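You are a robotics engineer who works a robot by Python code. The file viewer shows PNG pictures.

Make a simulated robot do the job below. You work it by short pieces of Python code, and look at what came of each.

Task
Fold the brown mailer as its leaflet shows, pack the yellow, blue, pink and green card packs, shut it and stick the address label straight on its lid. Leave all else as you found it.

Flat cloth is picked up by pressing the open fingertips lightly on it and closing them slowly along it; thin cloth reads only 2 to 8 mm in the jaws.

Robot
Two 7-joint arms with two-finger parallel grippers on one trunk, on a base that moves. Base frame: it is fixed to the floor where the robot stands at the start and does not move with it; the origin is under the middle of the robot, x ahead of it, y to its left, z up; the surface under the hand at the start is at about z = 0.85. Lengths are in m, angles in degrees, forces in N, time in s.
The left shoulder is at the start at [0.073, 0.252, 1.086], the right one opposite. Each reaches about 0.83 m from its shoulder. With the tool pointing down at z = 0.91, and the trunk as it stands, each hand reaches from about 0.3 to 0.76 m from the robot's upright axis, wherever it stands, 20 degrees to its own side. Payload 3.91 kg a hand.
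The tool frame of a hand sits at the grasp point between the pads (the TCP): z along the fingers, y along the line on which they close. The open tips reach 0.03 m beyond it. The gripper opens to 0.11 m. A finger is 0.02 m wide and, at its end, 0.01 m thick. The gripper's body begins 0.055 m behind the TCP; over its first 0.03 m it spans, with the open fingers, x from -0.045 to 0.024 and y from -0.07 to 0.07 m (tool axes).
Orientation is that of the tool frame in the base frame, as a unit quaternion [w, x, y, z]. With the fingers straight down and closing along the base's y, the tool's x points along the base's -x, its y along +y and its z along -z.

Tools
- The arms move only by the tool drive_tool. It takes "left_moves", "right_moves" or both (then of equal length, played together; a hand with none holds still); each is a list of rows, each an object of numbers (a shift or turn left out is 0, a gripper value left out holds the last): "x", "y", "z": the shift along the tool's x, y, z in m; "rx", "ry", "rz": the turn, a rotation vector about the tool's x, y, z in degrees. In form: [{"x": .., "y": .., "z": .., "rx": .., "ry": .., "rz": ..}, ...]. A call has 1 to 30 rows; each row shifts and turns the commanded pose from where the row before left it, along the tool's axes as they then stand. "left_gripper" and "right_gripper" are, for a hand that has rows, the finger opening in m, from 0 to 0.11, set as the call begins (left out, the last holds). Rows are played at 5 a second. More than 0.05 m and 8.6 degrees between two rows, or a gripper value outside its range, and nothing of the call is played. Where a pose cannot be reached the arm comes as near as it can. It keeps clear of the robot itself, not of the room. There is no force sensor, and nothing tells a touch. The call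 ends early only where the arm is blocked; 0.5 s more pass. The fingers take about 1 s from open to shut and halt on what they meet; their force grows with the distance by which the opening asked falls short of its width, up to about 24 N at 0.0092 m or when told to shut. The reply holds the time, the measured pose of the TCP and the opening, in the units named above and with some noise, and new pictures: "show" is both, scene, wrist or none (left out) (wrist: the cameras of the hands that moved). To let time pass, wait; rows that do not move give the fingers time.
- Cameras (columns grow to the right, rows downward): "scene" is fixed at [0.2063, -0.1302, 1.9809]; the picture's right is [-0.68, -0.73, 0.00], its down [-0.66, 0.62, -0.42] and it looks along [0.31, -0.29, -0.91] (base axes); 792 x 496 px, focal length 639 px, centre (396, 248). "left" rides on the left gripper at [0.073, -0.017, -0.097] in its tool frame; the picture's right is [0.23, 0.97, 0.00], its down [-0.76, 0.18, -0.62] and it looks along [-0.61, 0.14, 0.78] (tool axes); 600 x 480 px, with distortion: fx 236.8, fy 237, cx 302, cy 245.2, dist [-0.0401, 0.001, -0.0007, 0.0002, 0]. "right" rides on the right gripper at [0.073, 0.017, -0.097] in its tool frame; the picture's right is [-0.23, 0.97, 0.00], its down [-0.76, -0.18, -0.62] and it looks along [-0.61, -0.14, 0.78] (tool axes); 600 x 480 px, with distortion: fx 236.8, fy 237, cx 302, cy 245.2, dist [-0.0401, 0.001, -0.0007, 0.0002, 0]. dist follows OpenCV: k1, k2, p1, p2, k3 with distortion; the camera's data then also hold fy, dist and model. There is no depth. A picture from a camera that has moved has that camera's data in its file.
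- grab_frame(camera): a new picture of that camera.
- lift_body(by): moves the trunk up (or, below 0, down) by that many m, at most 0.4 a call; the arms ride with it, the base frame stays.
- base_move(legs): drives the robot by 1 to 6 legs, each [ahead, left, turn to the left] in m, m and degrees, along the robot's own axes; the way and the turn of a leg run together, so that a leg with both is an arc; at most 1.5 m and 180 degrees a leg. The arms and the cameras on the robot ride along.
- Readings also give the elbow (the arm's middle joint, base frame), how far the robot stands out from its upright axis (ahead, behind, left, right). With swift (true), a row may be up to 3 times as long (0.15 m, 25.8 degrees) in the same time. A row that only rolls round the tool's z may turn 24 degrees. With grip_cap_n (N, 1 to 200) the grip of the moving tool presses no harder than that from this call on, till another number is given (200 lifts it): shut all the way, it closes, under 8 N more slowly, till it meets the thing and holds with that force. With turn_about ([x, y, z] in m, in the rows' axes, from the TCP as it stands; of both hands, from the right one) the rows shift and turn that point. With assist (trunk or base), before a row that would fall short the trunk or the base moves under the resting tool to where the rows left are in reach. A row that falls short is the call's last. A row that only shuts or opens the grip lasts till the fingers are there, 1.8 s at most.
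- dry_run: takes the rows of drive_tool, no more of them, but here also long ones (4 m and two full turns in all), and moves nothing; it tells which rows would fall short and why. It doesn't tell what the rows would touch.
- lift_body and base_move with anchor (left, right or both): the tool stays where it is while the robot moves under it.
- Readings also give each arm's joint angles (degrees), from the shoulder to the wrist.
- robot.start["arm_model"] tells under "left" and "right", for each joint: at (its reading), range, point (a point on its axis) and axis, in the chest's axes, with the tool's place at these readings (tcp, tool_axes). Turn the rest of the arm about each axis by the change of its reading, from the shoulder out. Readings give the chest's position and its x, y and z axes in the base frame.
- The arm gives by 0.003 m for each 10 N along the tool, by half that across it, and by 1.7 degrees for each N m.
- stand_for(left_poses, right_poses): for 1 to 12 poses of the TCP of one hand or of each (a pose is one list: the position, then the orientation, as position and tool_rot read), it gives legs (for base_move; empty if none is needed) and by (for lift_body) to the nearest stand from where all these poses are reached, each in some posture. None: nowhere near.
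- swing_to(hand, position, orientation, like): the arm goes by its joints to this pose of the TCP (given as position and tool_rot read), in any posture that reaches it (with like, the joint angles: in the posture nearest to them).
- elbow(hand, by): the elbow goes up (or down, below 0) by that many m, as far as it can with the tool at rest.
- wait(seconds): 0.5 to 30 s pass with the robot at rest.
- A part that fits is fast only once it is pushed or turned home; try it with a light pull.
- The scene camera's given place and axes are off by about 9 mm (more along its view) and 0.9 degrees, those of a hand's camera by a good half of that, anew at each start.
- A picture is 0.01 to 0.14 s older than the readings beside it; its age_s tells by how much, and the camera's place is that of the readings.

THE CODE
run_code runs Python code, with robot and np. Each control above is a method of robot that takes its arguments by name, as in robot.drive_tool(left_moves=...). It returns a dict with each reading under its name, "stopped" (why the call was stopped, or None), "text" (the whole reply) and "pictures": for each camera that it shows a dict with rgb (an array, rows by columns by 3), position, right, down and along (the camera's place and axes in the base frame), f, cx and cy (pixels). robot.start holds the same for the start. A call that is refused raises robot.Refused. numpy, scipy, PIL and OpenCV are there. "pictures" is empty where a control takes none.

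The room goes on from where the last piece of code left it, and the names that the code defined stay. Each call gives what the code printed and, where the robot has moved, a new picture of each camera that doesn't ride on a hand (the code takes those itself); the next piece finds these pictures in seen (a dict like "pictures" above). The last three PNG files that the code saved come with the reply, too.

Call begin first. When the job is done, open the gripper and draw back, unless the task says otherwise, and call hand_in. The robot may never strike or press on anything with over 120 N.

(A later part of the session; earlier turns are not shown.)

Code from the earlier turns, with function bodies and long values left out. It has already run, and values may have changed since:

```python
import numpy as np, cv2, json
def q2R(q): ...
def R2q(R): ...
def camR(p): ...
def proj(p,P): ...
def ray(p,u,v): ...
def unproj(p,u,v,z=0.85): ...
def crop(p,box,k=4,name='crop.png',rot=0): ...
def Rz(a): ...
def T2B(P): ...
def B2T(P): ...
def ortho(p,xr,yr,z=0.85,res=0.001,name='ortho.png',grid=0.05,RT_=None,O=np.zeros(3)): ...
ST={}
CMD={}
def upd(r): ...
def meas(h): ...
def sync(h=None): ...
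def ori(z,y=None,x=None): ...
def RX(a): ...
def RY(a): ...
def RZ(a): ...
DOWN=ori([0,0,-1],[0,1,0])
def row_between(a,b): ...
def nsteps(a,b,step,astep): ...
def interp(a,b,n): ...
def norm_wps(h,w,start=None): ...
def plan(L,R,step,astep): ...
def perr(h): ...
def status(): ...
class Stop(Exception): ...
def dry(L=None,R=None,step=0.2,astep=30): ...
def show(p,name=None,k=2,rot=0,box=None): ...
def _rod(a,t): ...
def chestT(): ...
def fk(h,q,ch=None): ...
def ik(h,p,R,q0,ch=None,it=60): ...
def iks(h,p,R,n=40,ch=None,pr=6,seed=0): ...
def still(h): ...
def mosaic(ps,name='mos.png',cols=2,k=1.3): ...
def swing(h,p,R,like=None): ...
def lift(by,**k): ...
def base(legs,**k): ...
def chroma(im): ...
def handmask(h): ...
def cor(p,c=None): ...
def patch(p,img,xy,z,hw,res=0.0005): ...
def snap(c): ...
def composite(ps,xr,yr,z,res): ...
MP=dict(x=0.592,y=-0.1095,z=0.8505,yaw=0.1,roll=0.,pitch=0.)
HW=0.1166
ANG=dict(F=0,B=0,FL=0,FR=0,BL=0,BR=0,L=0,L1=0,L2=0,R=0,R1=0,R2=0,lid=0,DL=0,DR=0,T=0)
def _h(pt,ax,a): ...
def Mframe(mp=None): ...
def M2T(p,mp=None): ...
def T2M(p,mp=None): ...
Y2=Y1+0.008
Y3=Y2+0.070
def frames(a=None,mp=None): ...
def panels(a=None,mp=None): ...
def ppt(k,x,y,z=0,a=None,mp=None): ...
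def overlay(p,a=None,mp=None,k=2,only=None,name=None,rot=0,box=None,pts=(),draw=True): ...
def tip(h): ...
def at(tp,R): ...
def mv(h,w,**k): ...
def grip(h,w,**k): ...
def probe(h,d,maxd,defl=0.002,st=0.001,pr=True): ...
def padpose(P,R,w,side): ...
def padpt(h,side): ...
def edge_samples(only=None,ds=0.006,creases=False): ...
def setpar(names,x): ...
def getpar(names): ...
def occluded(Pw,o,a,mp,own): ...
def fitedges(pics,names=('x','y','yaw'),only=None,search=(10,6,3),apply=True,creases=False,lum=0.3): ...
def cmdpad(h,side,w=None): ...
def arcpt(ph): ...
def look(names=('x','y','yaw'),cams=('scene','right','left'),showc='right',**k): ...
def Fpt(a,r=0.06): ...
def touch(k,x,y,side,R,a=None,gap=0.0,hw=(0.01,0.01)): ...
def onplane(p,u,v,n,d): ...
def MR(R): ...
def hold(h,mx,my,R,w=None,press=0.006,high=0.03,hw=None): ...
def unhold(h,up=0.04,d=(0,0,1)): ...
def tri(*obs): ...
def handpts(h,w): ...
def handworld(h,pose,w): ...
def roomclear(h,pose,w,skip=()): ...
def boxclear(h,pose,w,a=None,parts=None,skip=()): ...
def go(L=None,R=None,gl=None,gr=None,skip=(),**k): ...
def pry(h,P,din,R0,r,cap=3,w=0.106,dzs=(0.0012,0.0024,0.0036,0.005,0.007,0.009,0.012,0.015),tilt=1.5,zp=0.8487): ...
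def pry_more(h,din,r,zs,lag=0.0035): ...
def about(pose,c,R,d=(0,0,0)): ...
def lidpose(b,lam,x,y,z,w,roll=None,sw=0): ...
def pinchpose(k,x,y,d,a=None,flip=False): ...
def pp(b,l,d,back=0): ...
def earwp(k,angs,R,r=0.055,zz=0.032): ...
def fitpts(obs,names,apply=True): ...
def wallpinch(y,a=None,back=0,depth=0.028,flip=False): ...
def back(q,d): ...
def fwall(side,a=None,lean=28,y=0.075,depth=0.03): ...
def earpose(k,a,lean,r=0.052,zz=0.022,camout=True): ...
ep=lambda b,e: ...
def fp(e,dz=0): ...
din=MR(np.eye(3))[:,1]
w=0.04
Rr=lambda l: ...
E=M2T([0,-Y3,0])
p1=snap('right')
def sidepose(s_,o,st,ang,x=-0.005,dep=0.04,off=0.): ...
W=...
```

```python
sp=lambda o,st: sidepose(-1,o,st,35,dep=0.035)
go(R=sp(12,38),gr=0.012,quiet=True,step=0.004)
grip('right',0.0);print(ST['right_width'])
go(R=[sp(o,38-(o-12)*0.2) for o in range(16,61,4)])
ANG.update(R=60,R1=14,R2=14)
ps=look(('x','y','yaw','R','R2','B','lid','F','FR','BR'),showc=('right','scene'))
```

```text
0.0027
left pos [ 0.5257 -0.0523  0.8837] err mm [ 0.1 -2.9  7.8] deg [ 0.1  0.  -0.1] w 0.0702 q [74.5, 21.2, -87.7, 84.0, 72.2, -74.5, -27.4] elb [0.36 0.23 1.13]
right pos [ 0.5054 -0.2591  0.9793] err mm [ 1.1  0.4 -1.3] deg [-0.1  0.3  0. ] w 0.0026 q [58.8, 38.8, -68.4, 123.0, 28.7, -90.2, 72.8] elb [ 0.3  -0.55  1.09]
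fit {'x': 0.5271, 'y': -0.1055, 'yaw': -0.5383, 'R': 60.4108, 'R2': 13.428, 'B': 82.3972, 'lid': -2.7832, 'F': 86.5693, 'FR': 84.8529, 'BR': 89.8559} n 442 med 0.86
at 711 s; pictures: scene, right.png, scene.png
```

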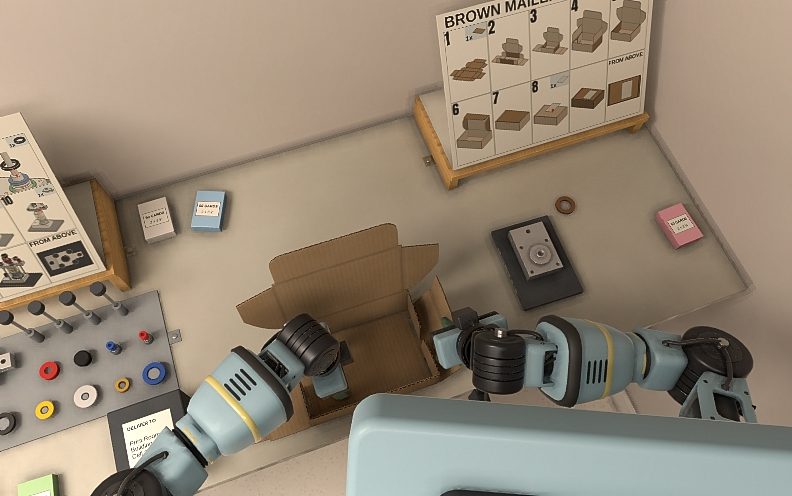

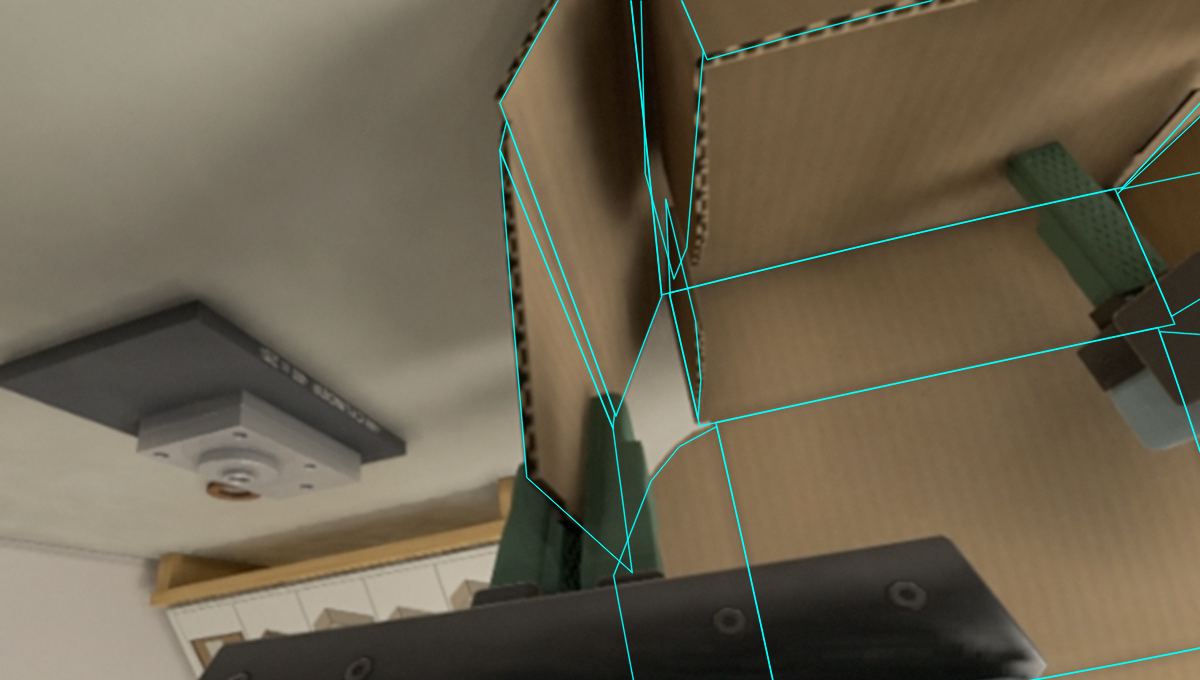

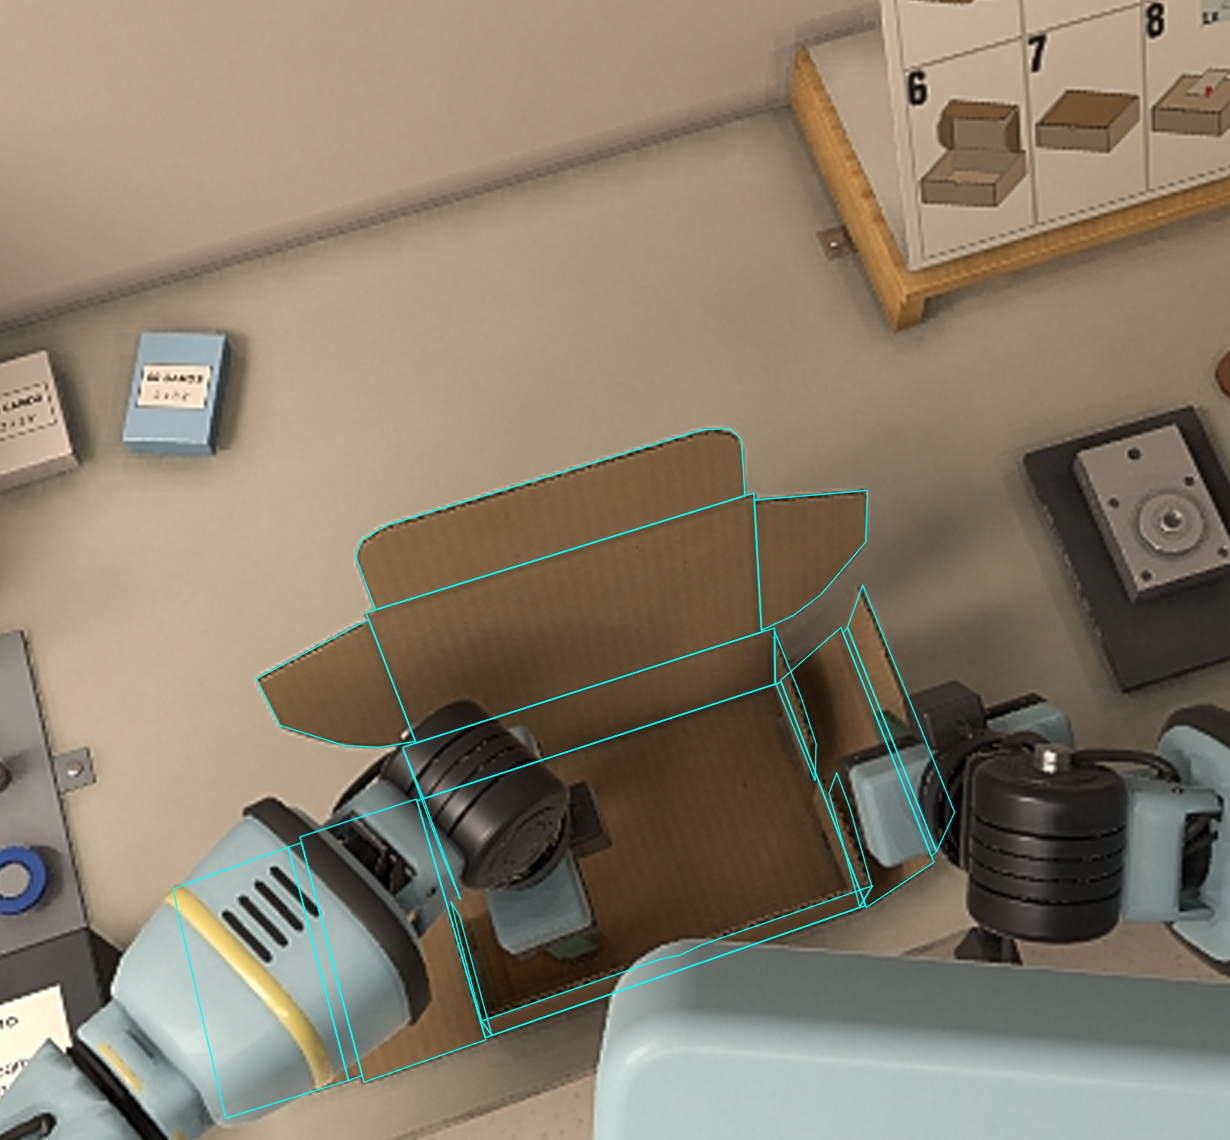

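```python
MP.update(y=-0.1045,yaw=-0.3)
go(R=[sp(o,28-(o-60)*0.15) for o in list(range(64,91,4))+[91]])
ANG.update(R=91,R1=12,R2=12)
ps=look(('x','y','yaw','R','R2','B','lid','F'),showc=('right',))
upd(robot.wait(seconds=20));status()
```

```text
left pos [ 0.5255 -0.0528  0.8839] err mm [-0.1 -3.5  8. ] deg [ 0.3  0.  -0.5] w 0.0702 q [74.4, 21.1, -87.8, 83.8, 72.3, -74.5, -27.9] elb [0.37 0.23 1.13]
right pos [ 0.5047 -0.1943  0.9844] err mm [ 0.3 -0.9 -0.6] deg [-0.  -0.1 -0.5] w 0.0026 q [67.8, 17.1, -81.3, 109.2, 22.1, -115.5, 68.7] elb [ 0.36 -0.43  1.1 ]
fit {'x': 0.525, 'y': -0.1042, 'yaw': -1.3368, 'R': 88.9042, 'R2': 13.289, 'B': 81.141, 'lid': -1.416, 'F': 88.5876} n 336 med 0.79
left pos [ 0.5255 -0.0526  0.884 ] err mm [-0.1 -3.2  8.1] deg [ 0.3  0.  -0.5] w 0.0702 q [74.4, 21.1, -87.8, 83.8, 72.3, -74.6, -27.8] elb [0.37 0.23 1.13]
right pos [ 0.5047 -0.194   0.9847] err mm [ 0.4 -0.6 -0.3] deg [-0.  -0.3 -0.3] w 0.0026 q [67.8, 17.1, -81.4, 109.2, 22.1, -115.5, 68.7] elb [ 0.36 -0.43  1.09]
at 733 s; pictures: scene, right.png
```

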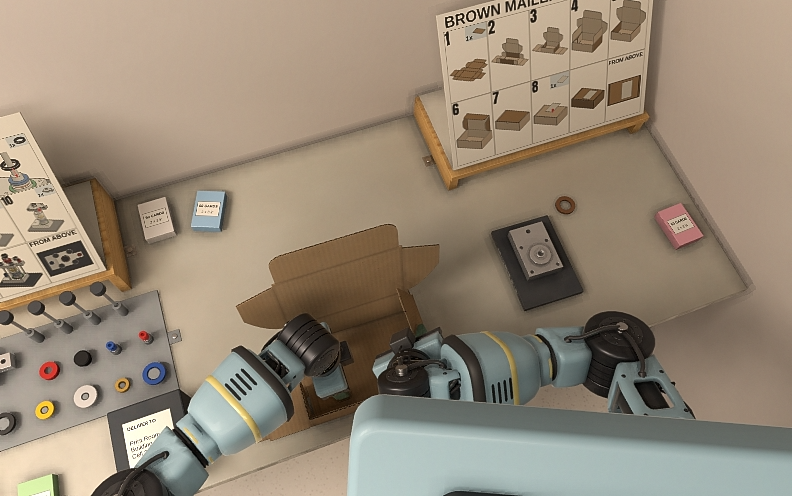

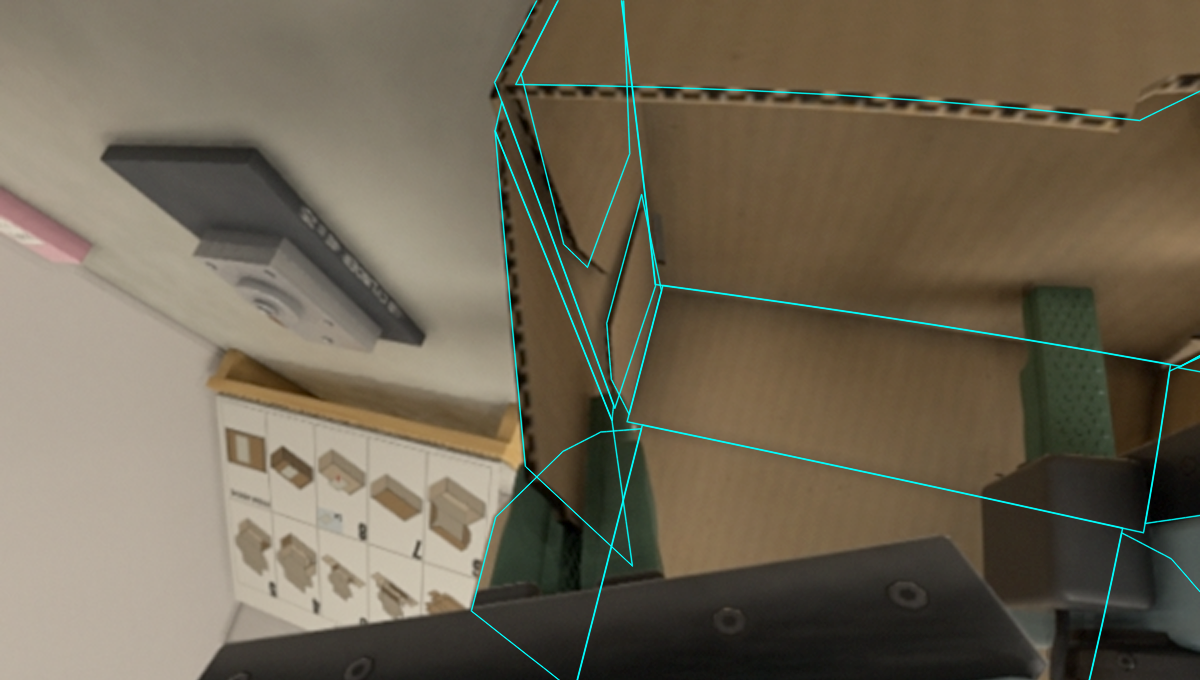

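```python
go(R=sp(84,22),quiet=True,step=0.01)
grip('right',0.05)
go(R=back(CMD['right'],0.06),quiet=True)
go(R=[(CMD['right'][0]+[0,-0.07,0.02],MR(RY(-15)@DOWN)),([0.515,-0.33,1.04],MR(DOWN))],quiet=True)
grip('right',0.08)
ANG.update(R=72,R1=6,R2=6)
ps=look(('x','y','yaw','R','R2','B','lid','F'),showc=('right','scene'),search=(20,10,5,3))
```

```text
fit {'x': 0.525, 'y': -0.1051, 'yaw': -2.0599, 'R': 67.2392, 'R2': 17.0025, 'B': 82.7311, 'lid': -3.1226, 'F': 86.9451} n 408 med 0.84
at 739 s; pictures: scene, right.png, scene.png
```

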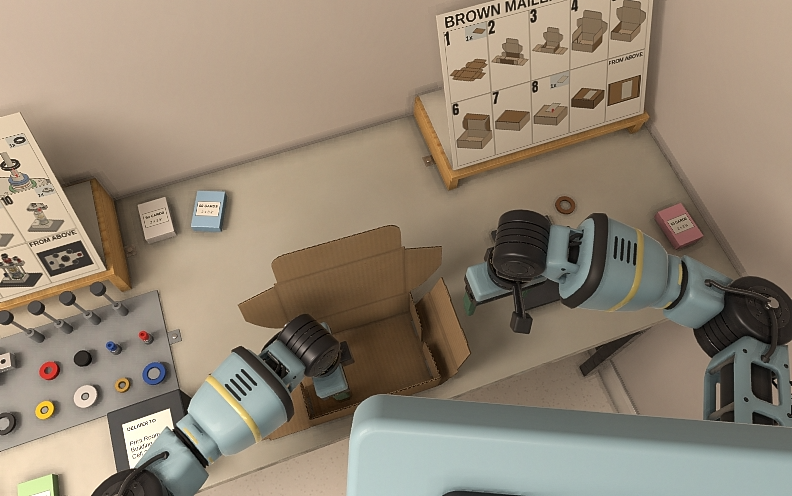

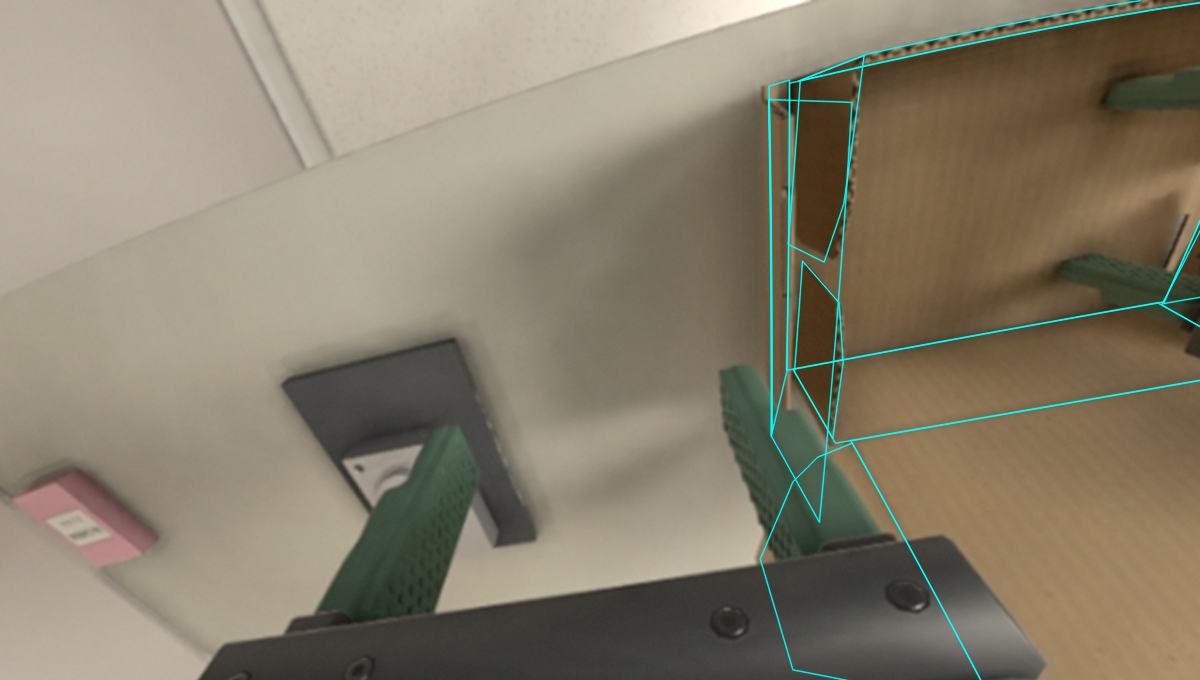

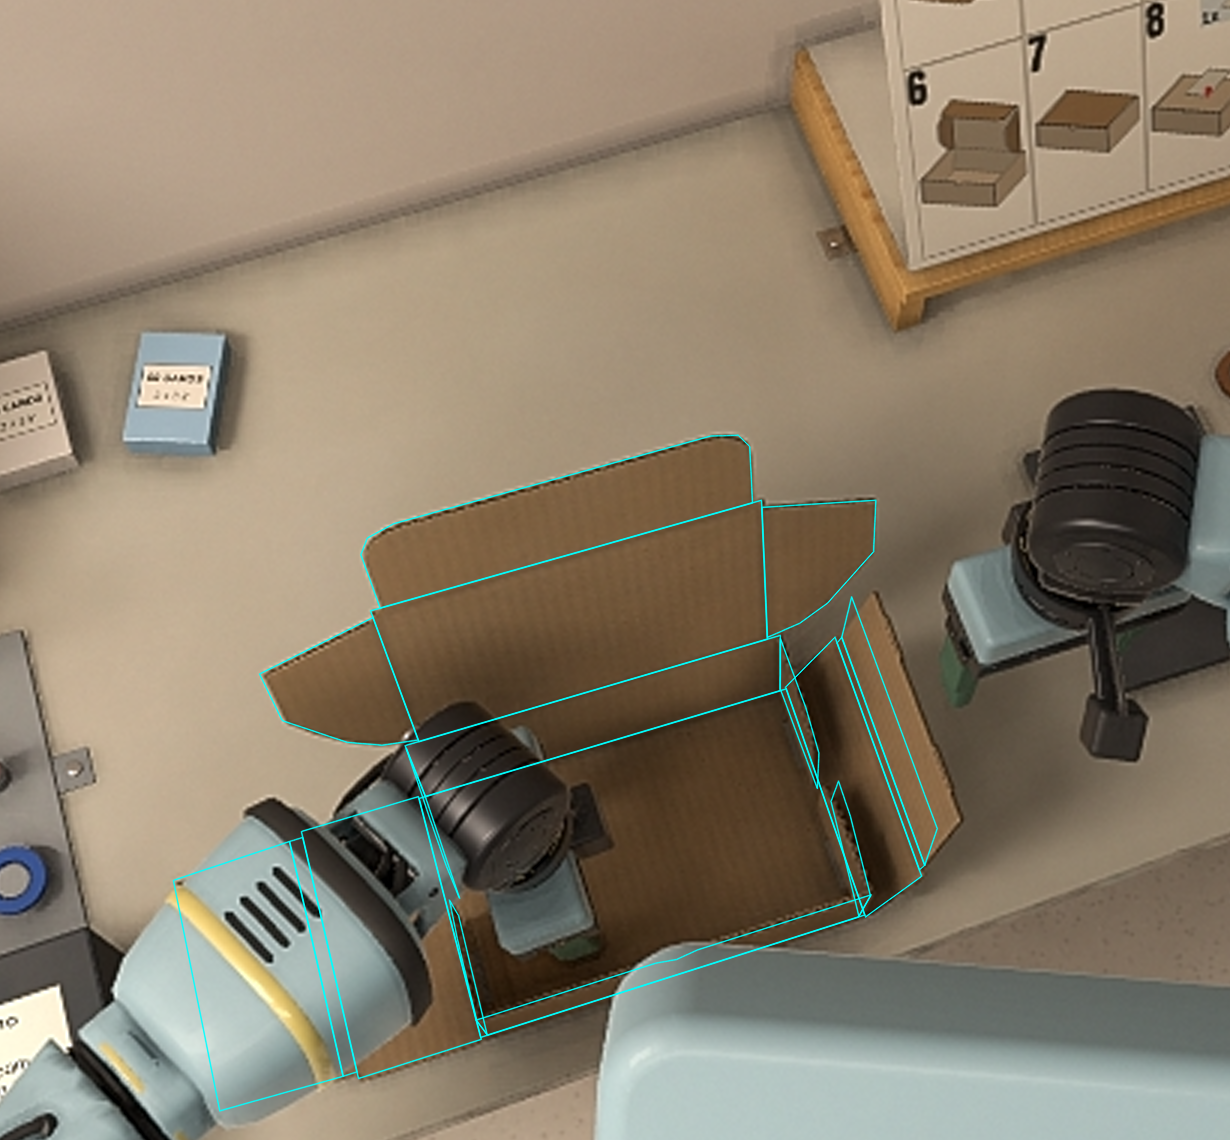

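```python
def rollpose(s_,o,st,r,w,gap=0.,x=0.0):
    n='L' if s_>0 else 'R';a={n:o,n+'1':st/2,n+'2':st/2}
    T=frames(a)[n+'2'];nn=-T[:3,2];P=(T@np.array([x,s_*(Y2+r),0,1.]))[:3]
    R=MR(DOWN);c=P+nn*(0.001+gap+0.005*abs(nn@R[:,1]))
    return at(c+s_*R[:,1]*(w/2+0.005),R)
ANG.update(R=67,R1=6,R2=6)
w=0.08
go(R=[(rollpose(-1,67,12,0.042,w,0.025)[0]+[0,0,0.04],MR(DOWN)),rollpose(-1,67,12,0.042,w,0.02)],free='r',fix=True,quiet=True)
W=[rollpose(-1,o,12+(o-67)*0.3,0.042,w) for o in (70,75,80,85,90)]+[rollpose(-1,91,st,0.042+(st-20)*0.00008,w) for st in range(26,57,6)]
go(R=W)
ANG.update(R=90,R1=28,R2=28)
ps=look(('x','y','yaw','R','R2','B'),showc=('right',));p1=ps['right'];a1=dict(ANG)
```

```text
left pos [ 0.5254 -0.0533  0.8841] err mm [-0.2 -3.9  8.2] deg [ 0.2 -0.  -0.4] w 0.0703 q [74.4, 21.1, -87.7, 83.9, 72.3, -74.5, -27.7] elb [0.37 0.23 1.13]
right pos [ 0.5219 -0.2267  0.9876] err mm [ 1.3 -0.9  0.1] deg [-0.2 -0.  -0.1] w 0.0794 q [79.0, 27.4, -77.6, 95.2, 73.2, -95.0, 67.6] elb [ 0.37 -0.49  1.16]
fit {'x': 0.5251, 'y': -0.1058, 'yaw': -1.9541, 'R': 90.7273, 'R2': 29.2455, 'B': 82.7356} n 361 med 0.93
at 743 s; pictures: scene, right.png
```

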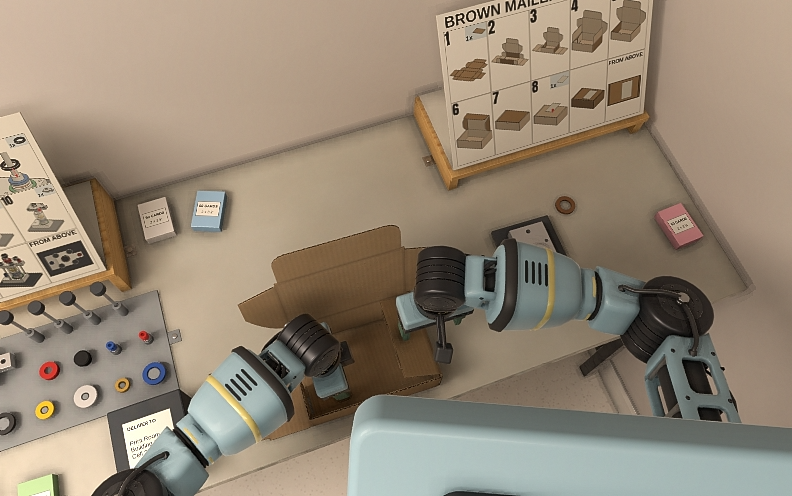

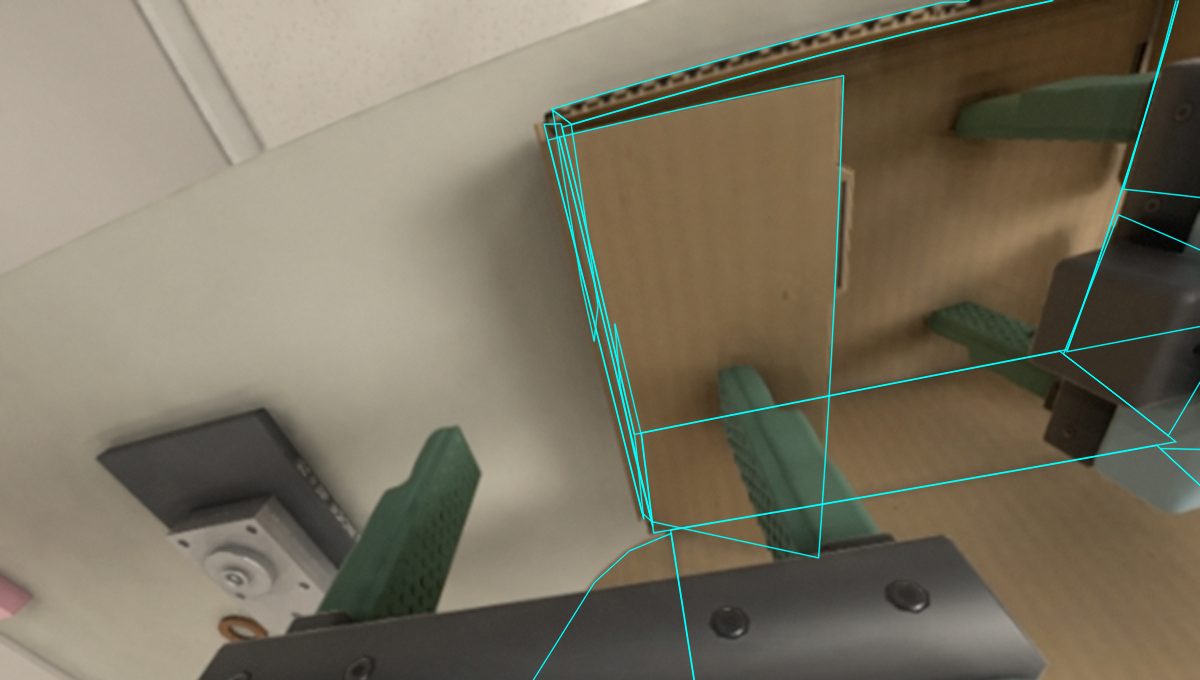

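```python
rr=lambda st: 0.042+(st-20)*0.00009
go(R=[rollpose(-1,91,st,rr(st),w) for st in range(62,93,6)])
ANG.update(R=90,R1=46,R2=46)
ps=look(('R','R2','B'),showc=());p1=ps['right'];a1=dict(ANG)
go(R=[rollpose(-1,91,st,rr(st),w) for st in range(98,129,6)])
ANG.update(R=90,R1=64,R2=64)
ps=look(('R','R2','B'),showc=('right',));overlay(p1,a1,name='p1.png');
```

```text
left pos [ 0.5255 -0.0532  0.8841] err mm [-0.2 -3.8  8.2] deg [ 0.1 -0.1 -0.4] w 0.0703 q [74.4, 21.1, -87.7, 83.9, 72.3, -74.5, -27.7] elb [0.37 0.23 1.13]
right pos [ 0.5217 -0.2114  0.9577] err mm [0.2 0.4 0.6] deg [-0.1 -0.1 -0.3] w 0.0793 q [76.5, 25.0, -78.9, 92.4, 70.4, -92.4, 67.6] elb [ 0.37 -0.48  1.15]
fit {'R': 92.5127, 'R2': 45.125, 'B': 83.5215} n 355 med 1.00
left pos [ 0.5255 -0.0532  0.8841] err mm [-0.2 -3.8  8.2] deg [ 0.1 -0.1 -0.4] w 0.0703 q [74.4, 21.1, -87.7, 83.9, 72.3, -74.4, -27.7] elb [0.37 0.23 1.13]
right pos [ 0.5234 -0.215   0.9262] err mm [ 2.   1.  -0.7] deg [ 0.2  0.  -0.1] w 0.0798 q [73.9, 25.0, -80.0, 90.5, 68.2, -89.3, 65.9] elb [ 0.36 -0.48  1.13]
fit {'R': 93.4212, 'R2': 61.9825, 'B': 84.3278} n 345 med 0.94
at 746 s; pictures: scene, right.png, p1.png
```

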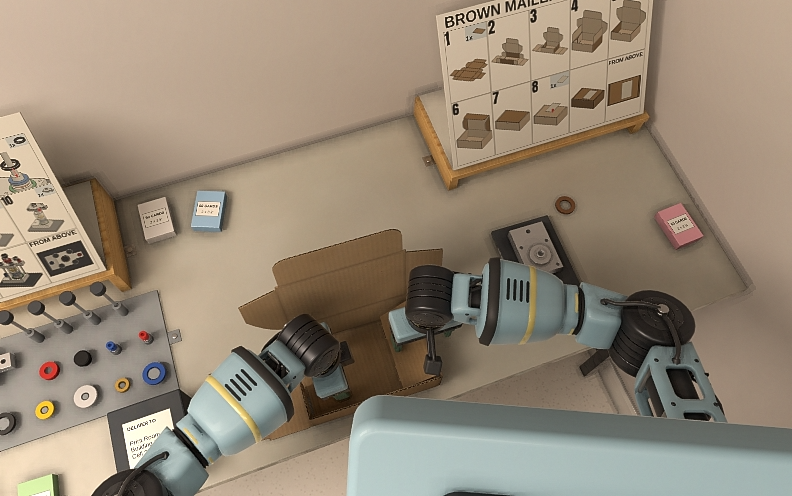

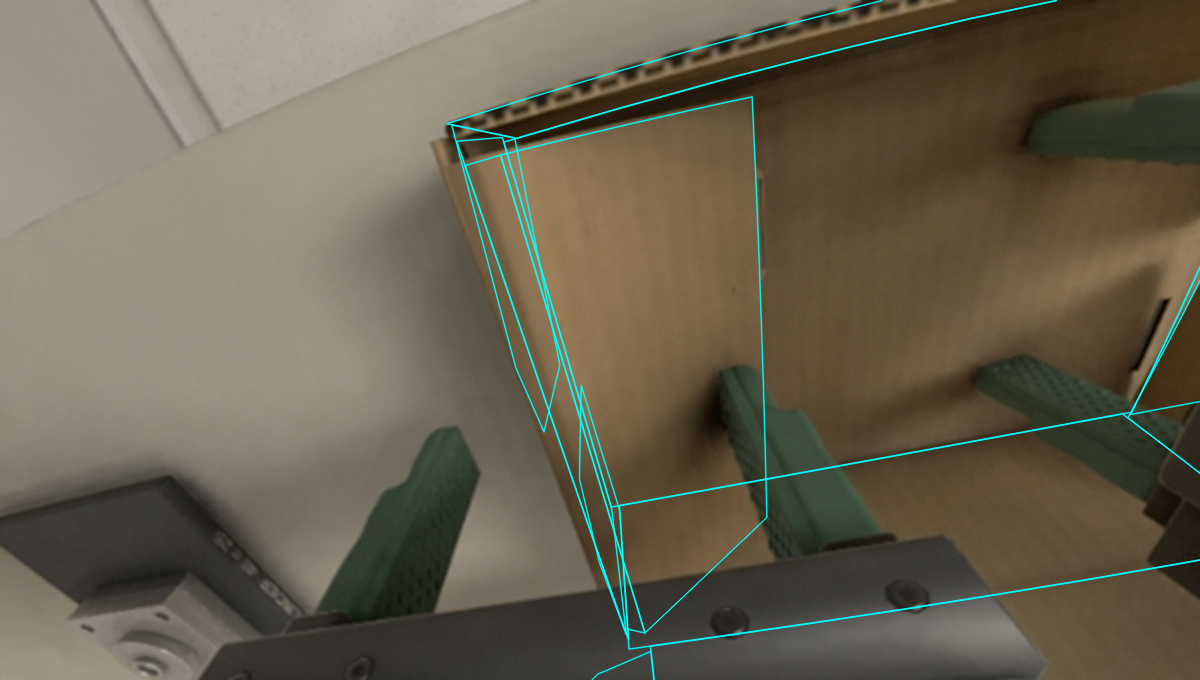

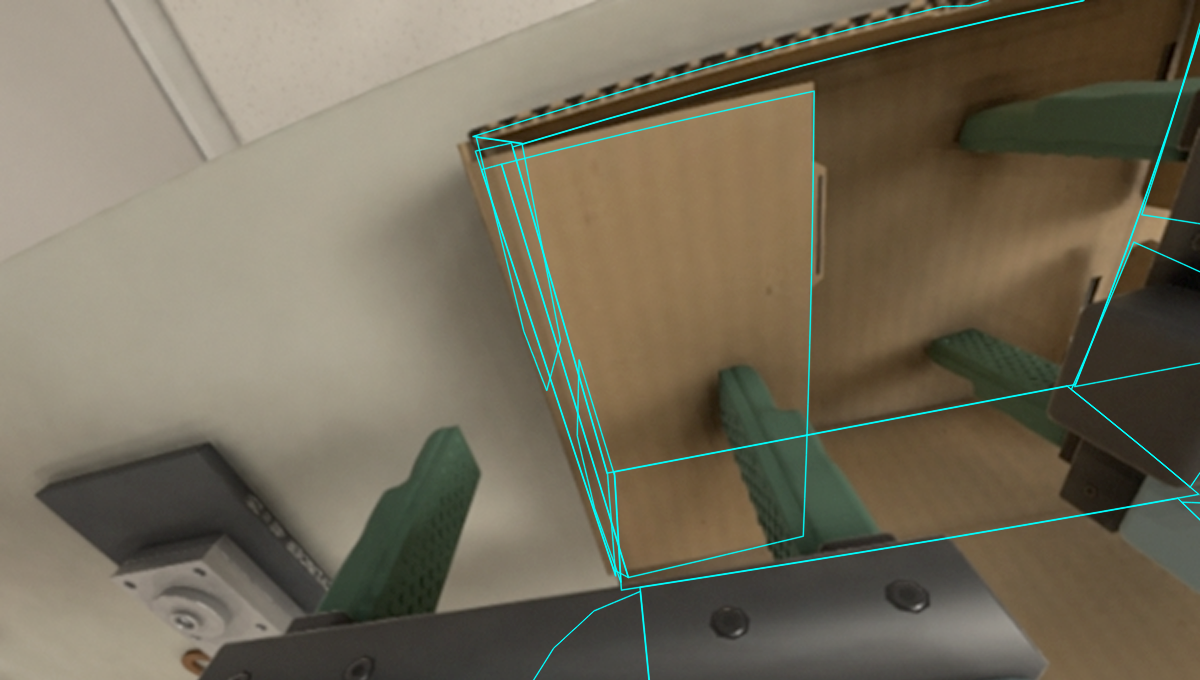

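```python
def rollstep(h,s_,st,r,wprev,o=91,ygap=0.004):
    q=rollpose(s_,o,st,r,0.0);ya=T2M(q[0])[1]   # y of the active pad
    wn=max(abs(s_*(HW+0.001+ygap)-ya),wprev-0.011,0.008)
    mv(h,rollpose(s_,o,st,r,wn),quiet=True,check=False,**{'g'+h[0]:wn})
    print(st,'w %.4f'%wn,ST[h+'_width'],(perr(h)[0]*1000).round(1)); return wn
wc=0.08
for st in (131,134,138,143,148,153,158,162):
    wc=rollstep('right',-1,st,0.052,wc)
ANG.update(R=90,R1=81,R2=81)
ps=look(('x','y','yaw','R','R2','B'),showc=('right','left'))
```

```text
131 w 0.0690 0.0691 [2.6 1.3 0.2]
134 w 0.0580 0.0585 [ 2.5  2.7 -0.9]
138 w 0.0470 0.0475 [1.8 1.7 1.6]
143 w 0.0435 0.0436 [0.4 1.  1.6]
148 w 0.0403 0.0409 [1.5 1.  1.8]
153 w 0.0368 0.0371 [1.  2.4 1.6]
158 w 0.0331 0.0334 [1.9 0.4 1.1]
162 w 0.0299 0.0307 [ 2.6  0.9 -0.6]
fit {'x': 0.5243, 'y': -0.1055, 'yaw': -2.0225, 'R': 89.473, 'R2': 79.0181, 'B': 85.3378} n 318 med 0.62
at 753 s; pictures: scene, right.png, left.png
```

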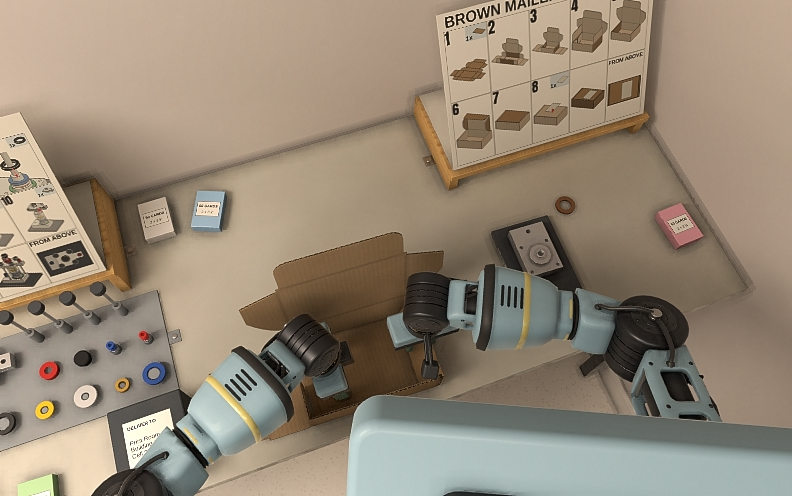

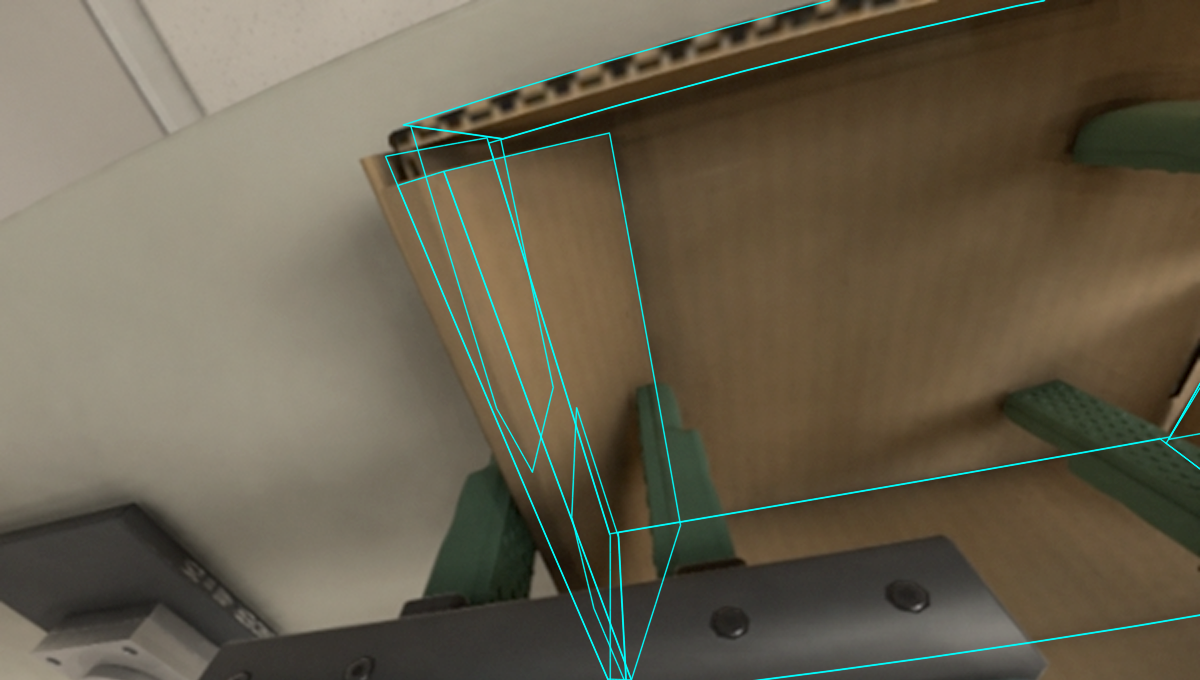

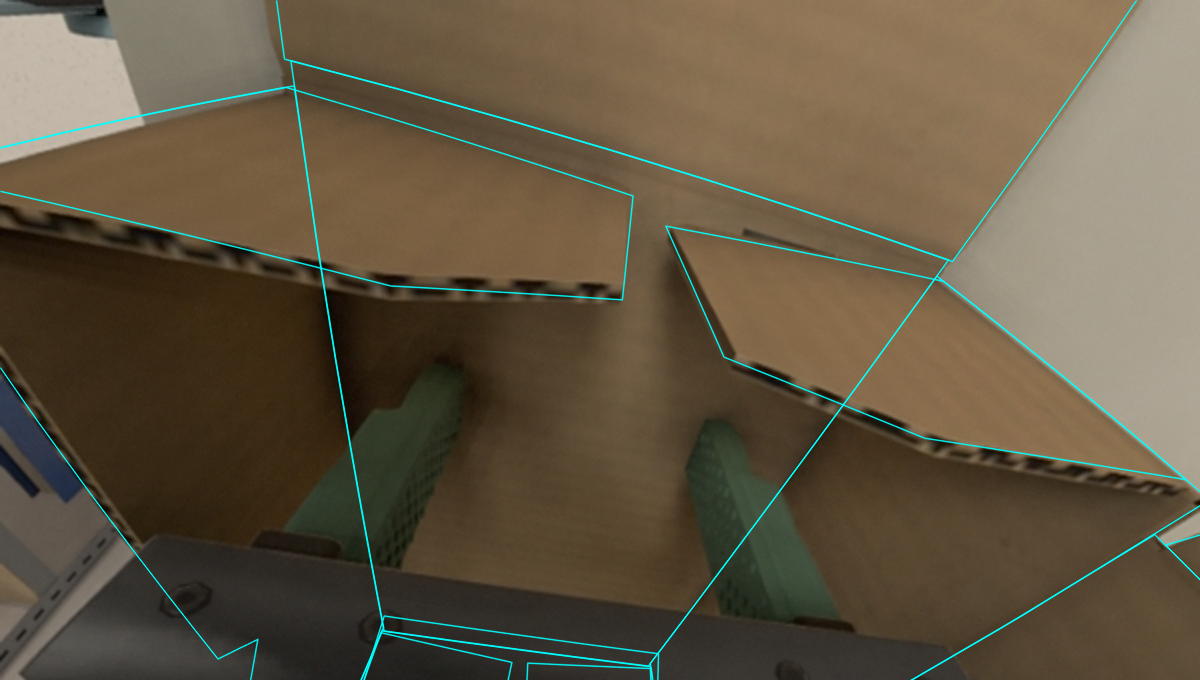

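```python
for st,g in ((166,0.003),(170,0.002),(174,0.002),(178,0.001)):
    wc=rollstep('right',-1,st,0.053,wc,o=90,ygap=g)
p1=snap('right')
grip('right',0.0,grip_cap_n=15);print(ST['right_width'],perr('right'))
ANG.update(R=90,R1=90,R2=90)
ps=look(('x','y','yaw','B','F'),showc=('right',));overlay(p1,draw=False,name='p1.png');
```

```text
166 w 0.0254 0.0259 [1.6 0.1 0.5]
170 w 0.0210 0.0215 [2.6 0.5 1.8]
174 w 0.0175 0.0194 [2.7 2.1 2.8]
178 w 0.0128 0.0172 [1.7 2.1 3.8]
0.0162 (array([0.00164299, 0.00188197, 0.0038188 ]), array([ 0.67204232, -0.45349013,  0.1191855 ]))
fit {'x': 0.5238, 'y': -0.1056, 'yaw': -2.033, 'B': 85.6009, 'F': 87.2894} n 303 med 0.85
at 756 s; pictures: scene, right.png, p1.png
```

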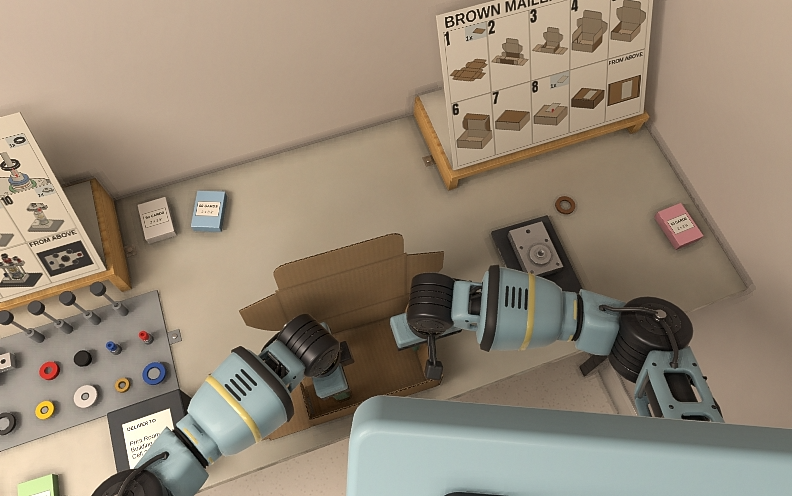

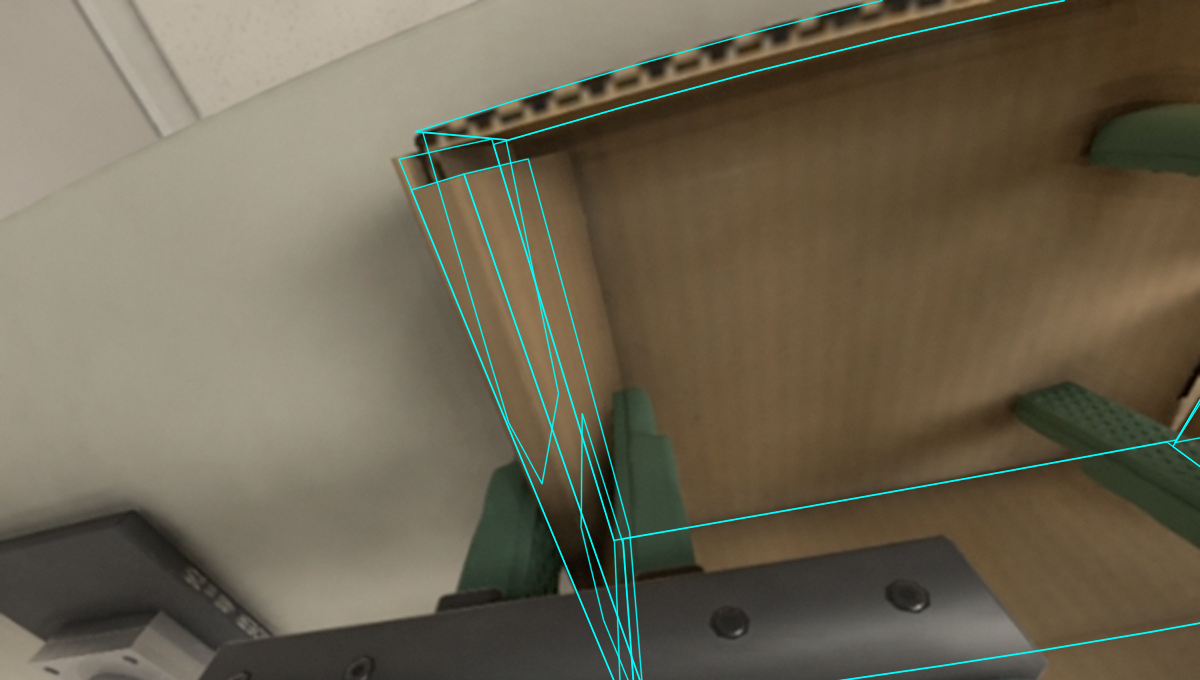

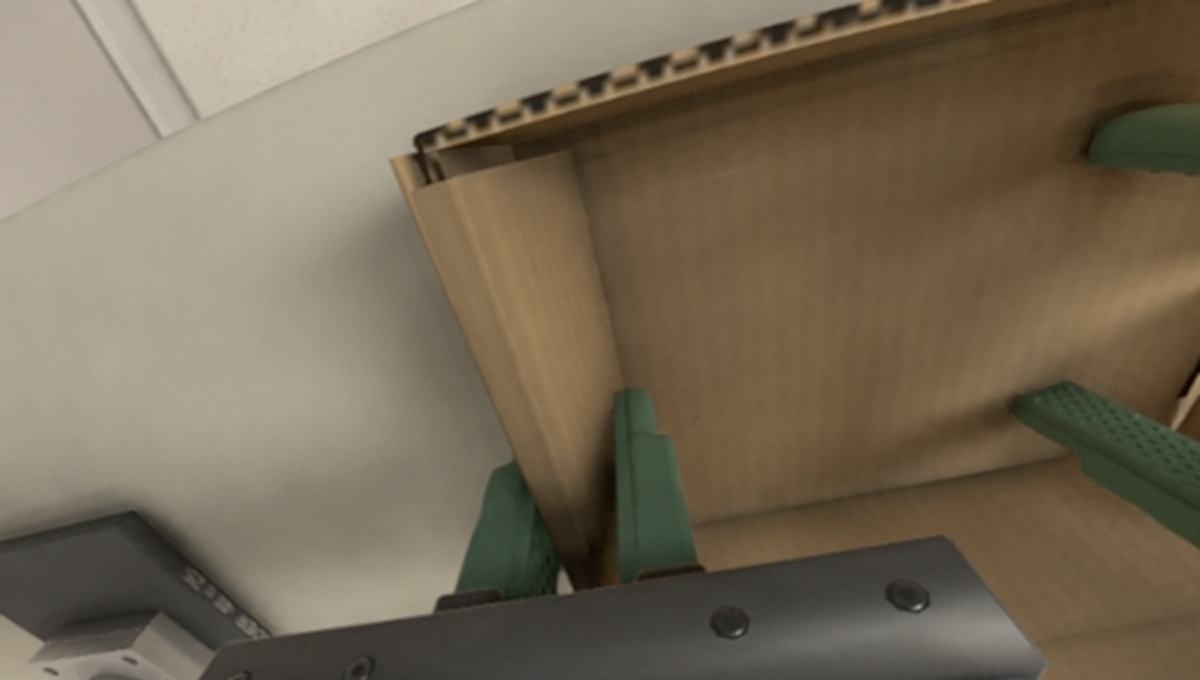

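```python
for i in range(3):
    go(R=(CMD['right'][0]+[0,0,0.002],None),gr=0.0,grip_cap_n=200,quiet=True,check=False)
    print(ST['right_width'],(perr('right')[0]*1000).round(1),tip('right').round(4))
ps=look((),showc=('right',))
```

```text
0.0087 [ 1.8 -1.4  2.7] [ 0.5224 -0.2193  0.875 ]
0.0087 [ 1.8 -1.4  0.7] [ 0.5224 -0.2193  0.875 ]
0.0084 [ 0.6 -0.2  0.6] [ 0.5212 -0.218   0.8769]
at 758 s; pictures: scene, right.png
```

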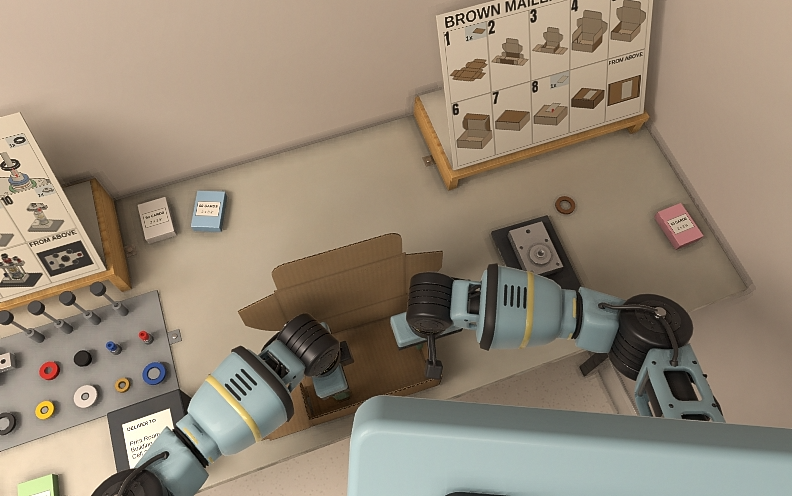

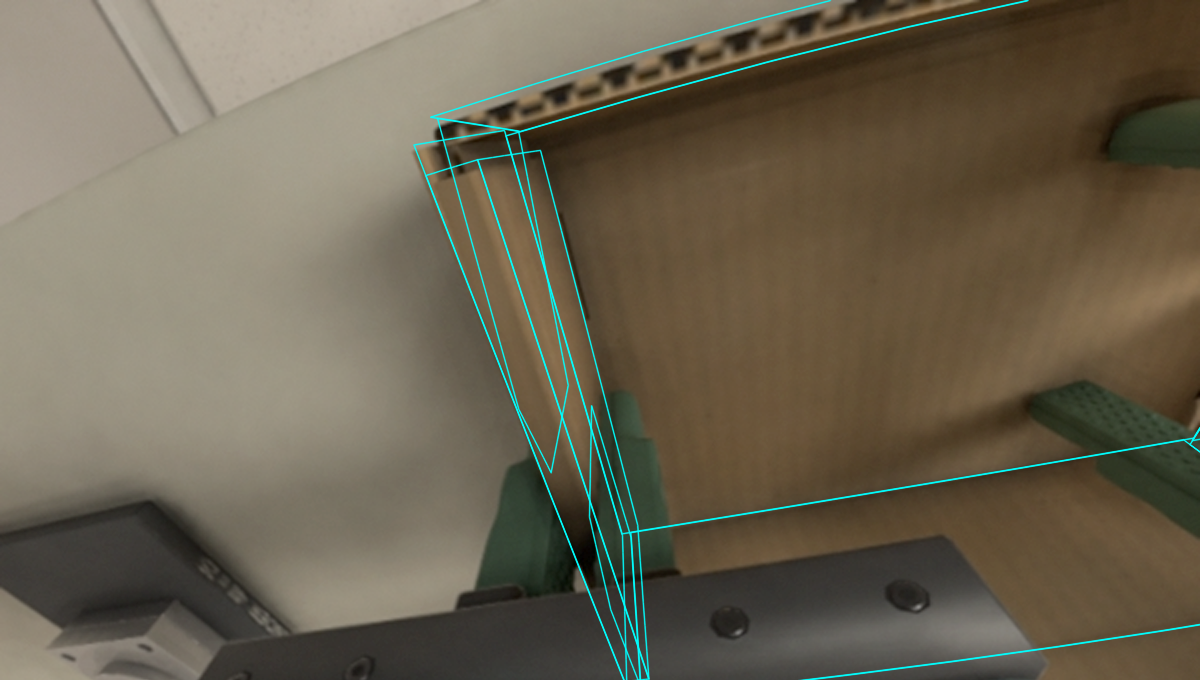

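```python
go(R=(CMD['right'][0]+[0,0,-0.004],None),quiet=True,check=False,step=0.002);print(perr('right')[0])
upd(robot.wait(seconds=12))
go(R=(CMD['right'][0]+[0,0,0.002],None),quiet=True,check=False)
grip('right',0.06)
upd(robot.wait(seconds=2))
p1=snap('right')
go(R=[(CMD['right'][0]+[0,0,0.07],None),(CMD['right'][0]+[-0.01,0.035,0.08],MR(RX(-12)@DOWN))],quiet=True)
ps=look(('x','y','yaw','B','F','R'),showc=('scene',));overlay(p1,draw=False,name='p1.png');overlay(ps['right'],draw=False);
```

```text
[ 0.00180698 -0.00045322  0.0027188 ]
fit {'x': 0.5249, 'y': -0.1039, 'yaw': -2.0428, 'B': 85.7676, 'F': 89.1361, 'R': 89.8758} n 362 med 0.82
at 776 s; pictures: scene, scene.png, p1.png, right.png
```

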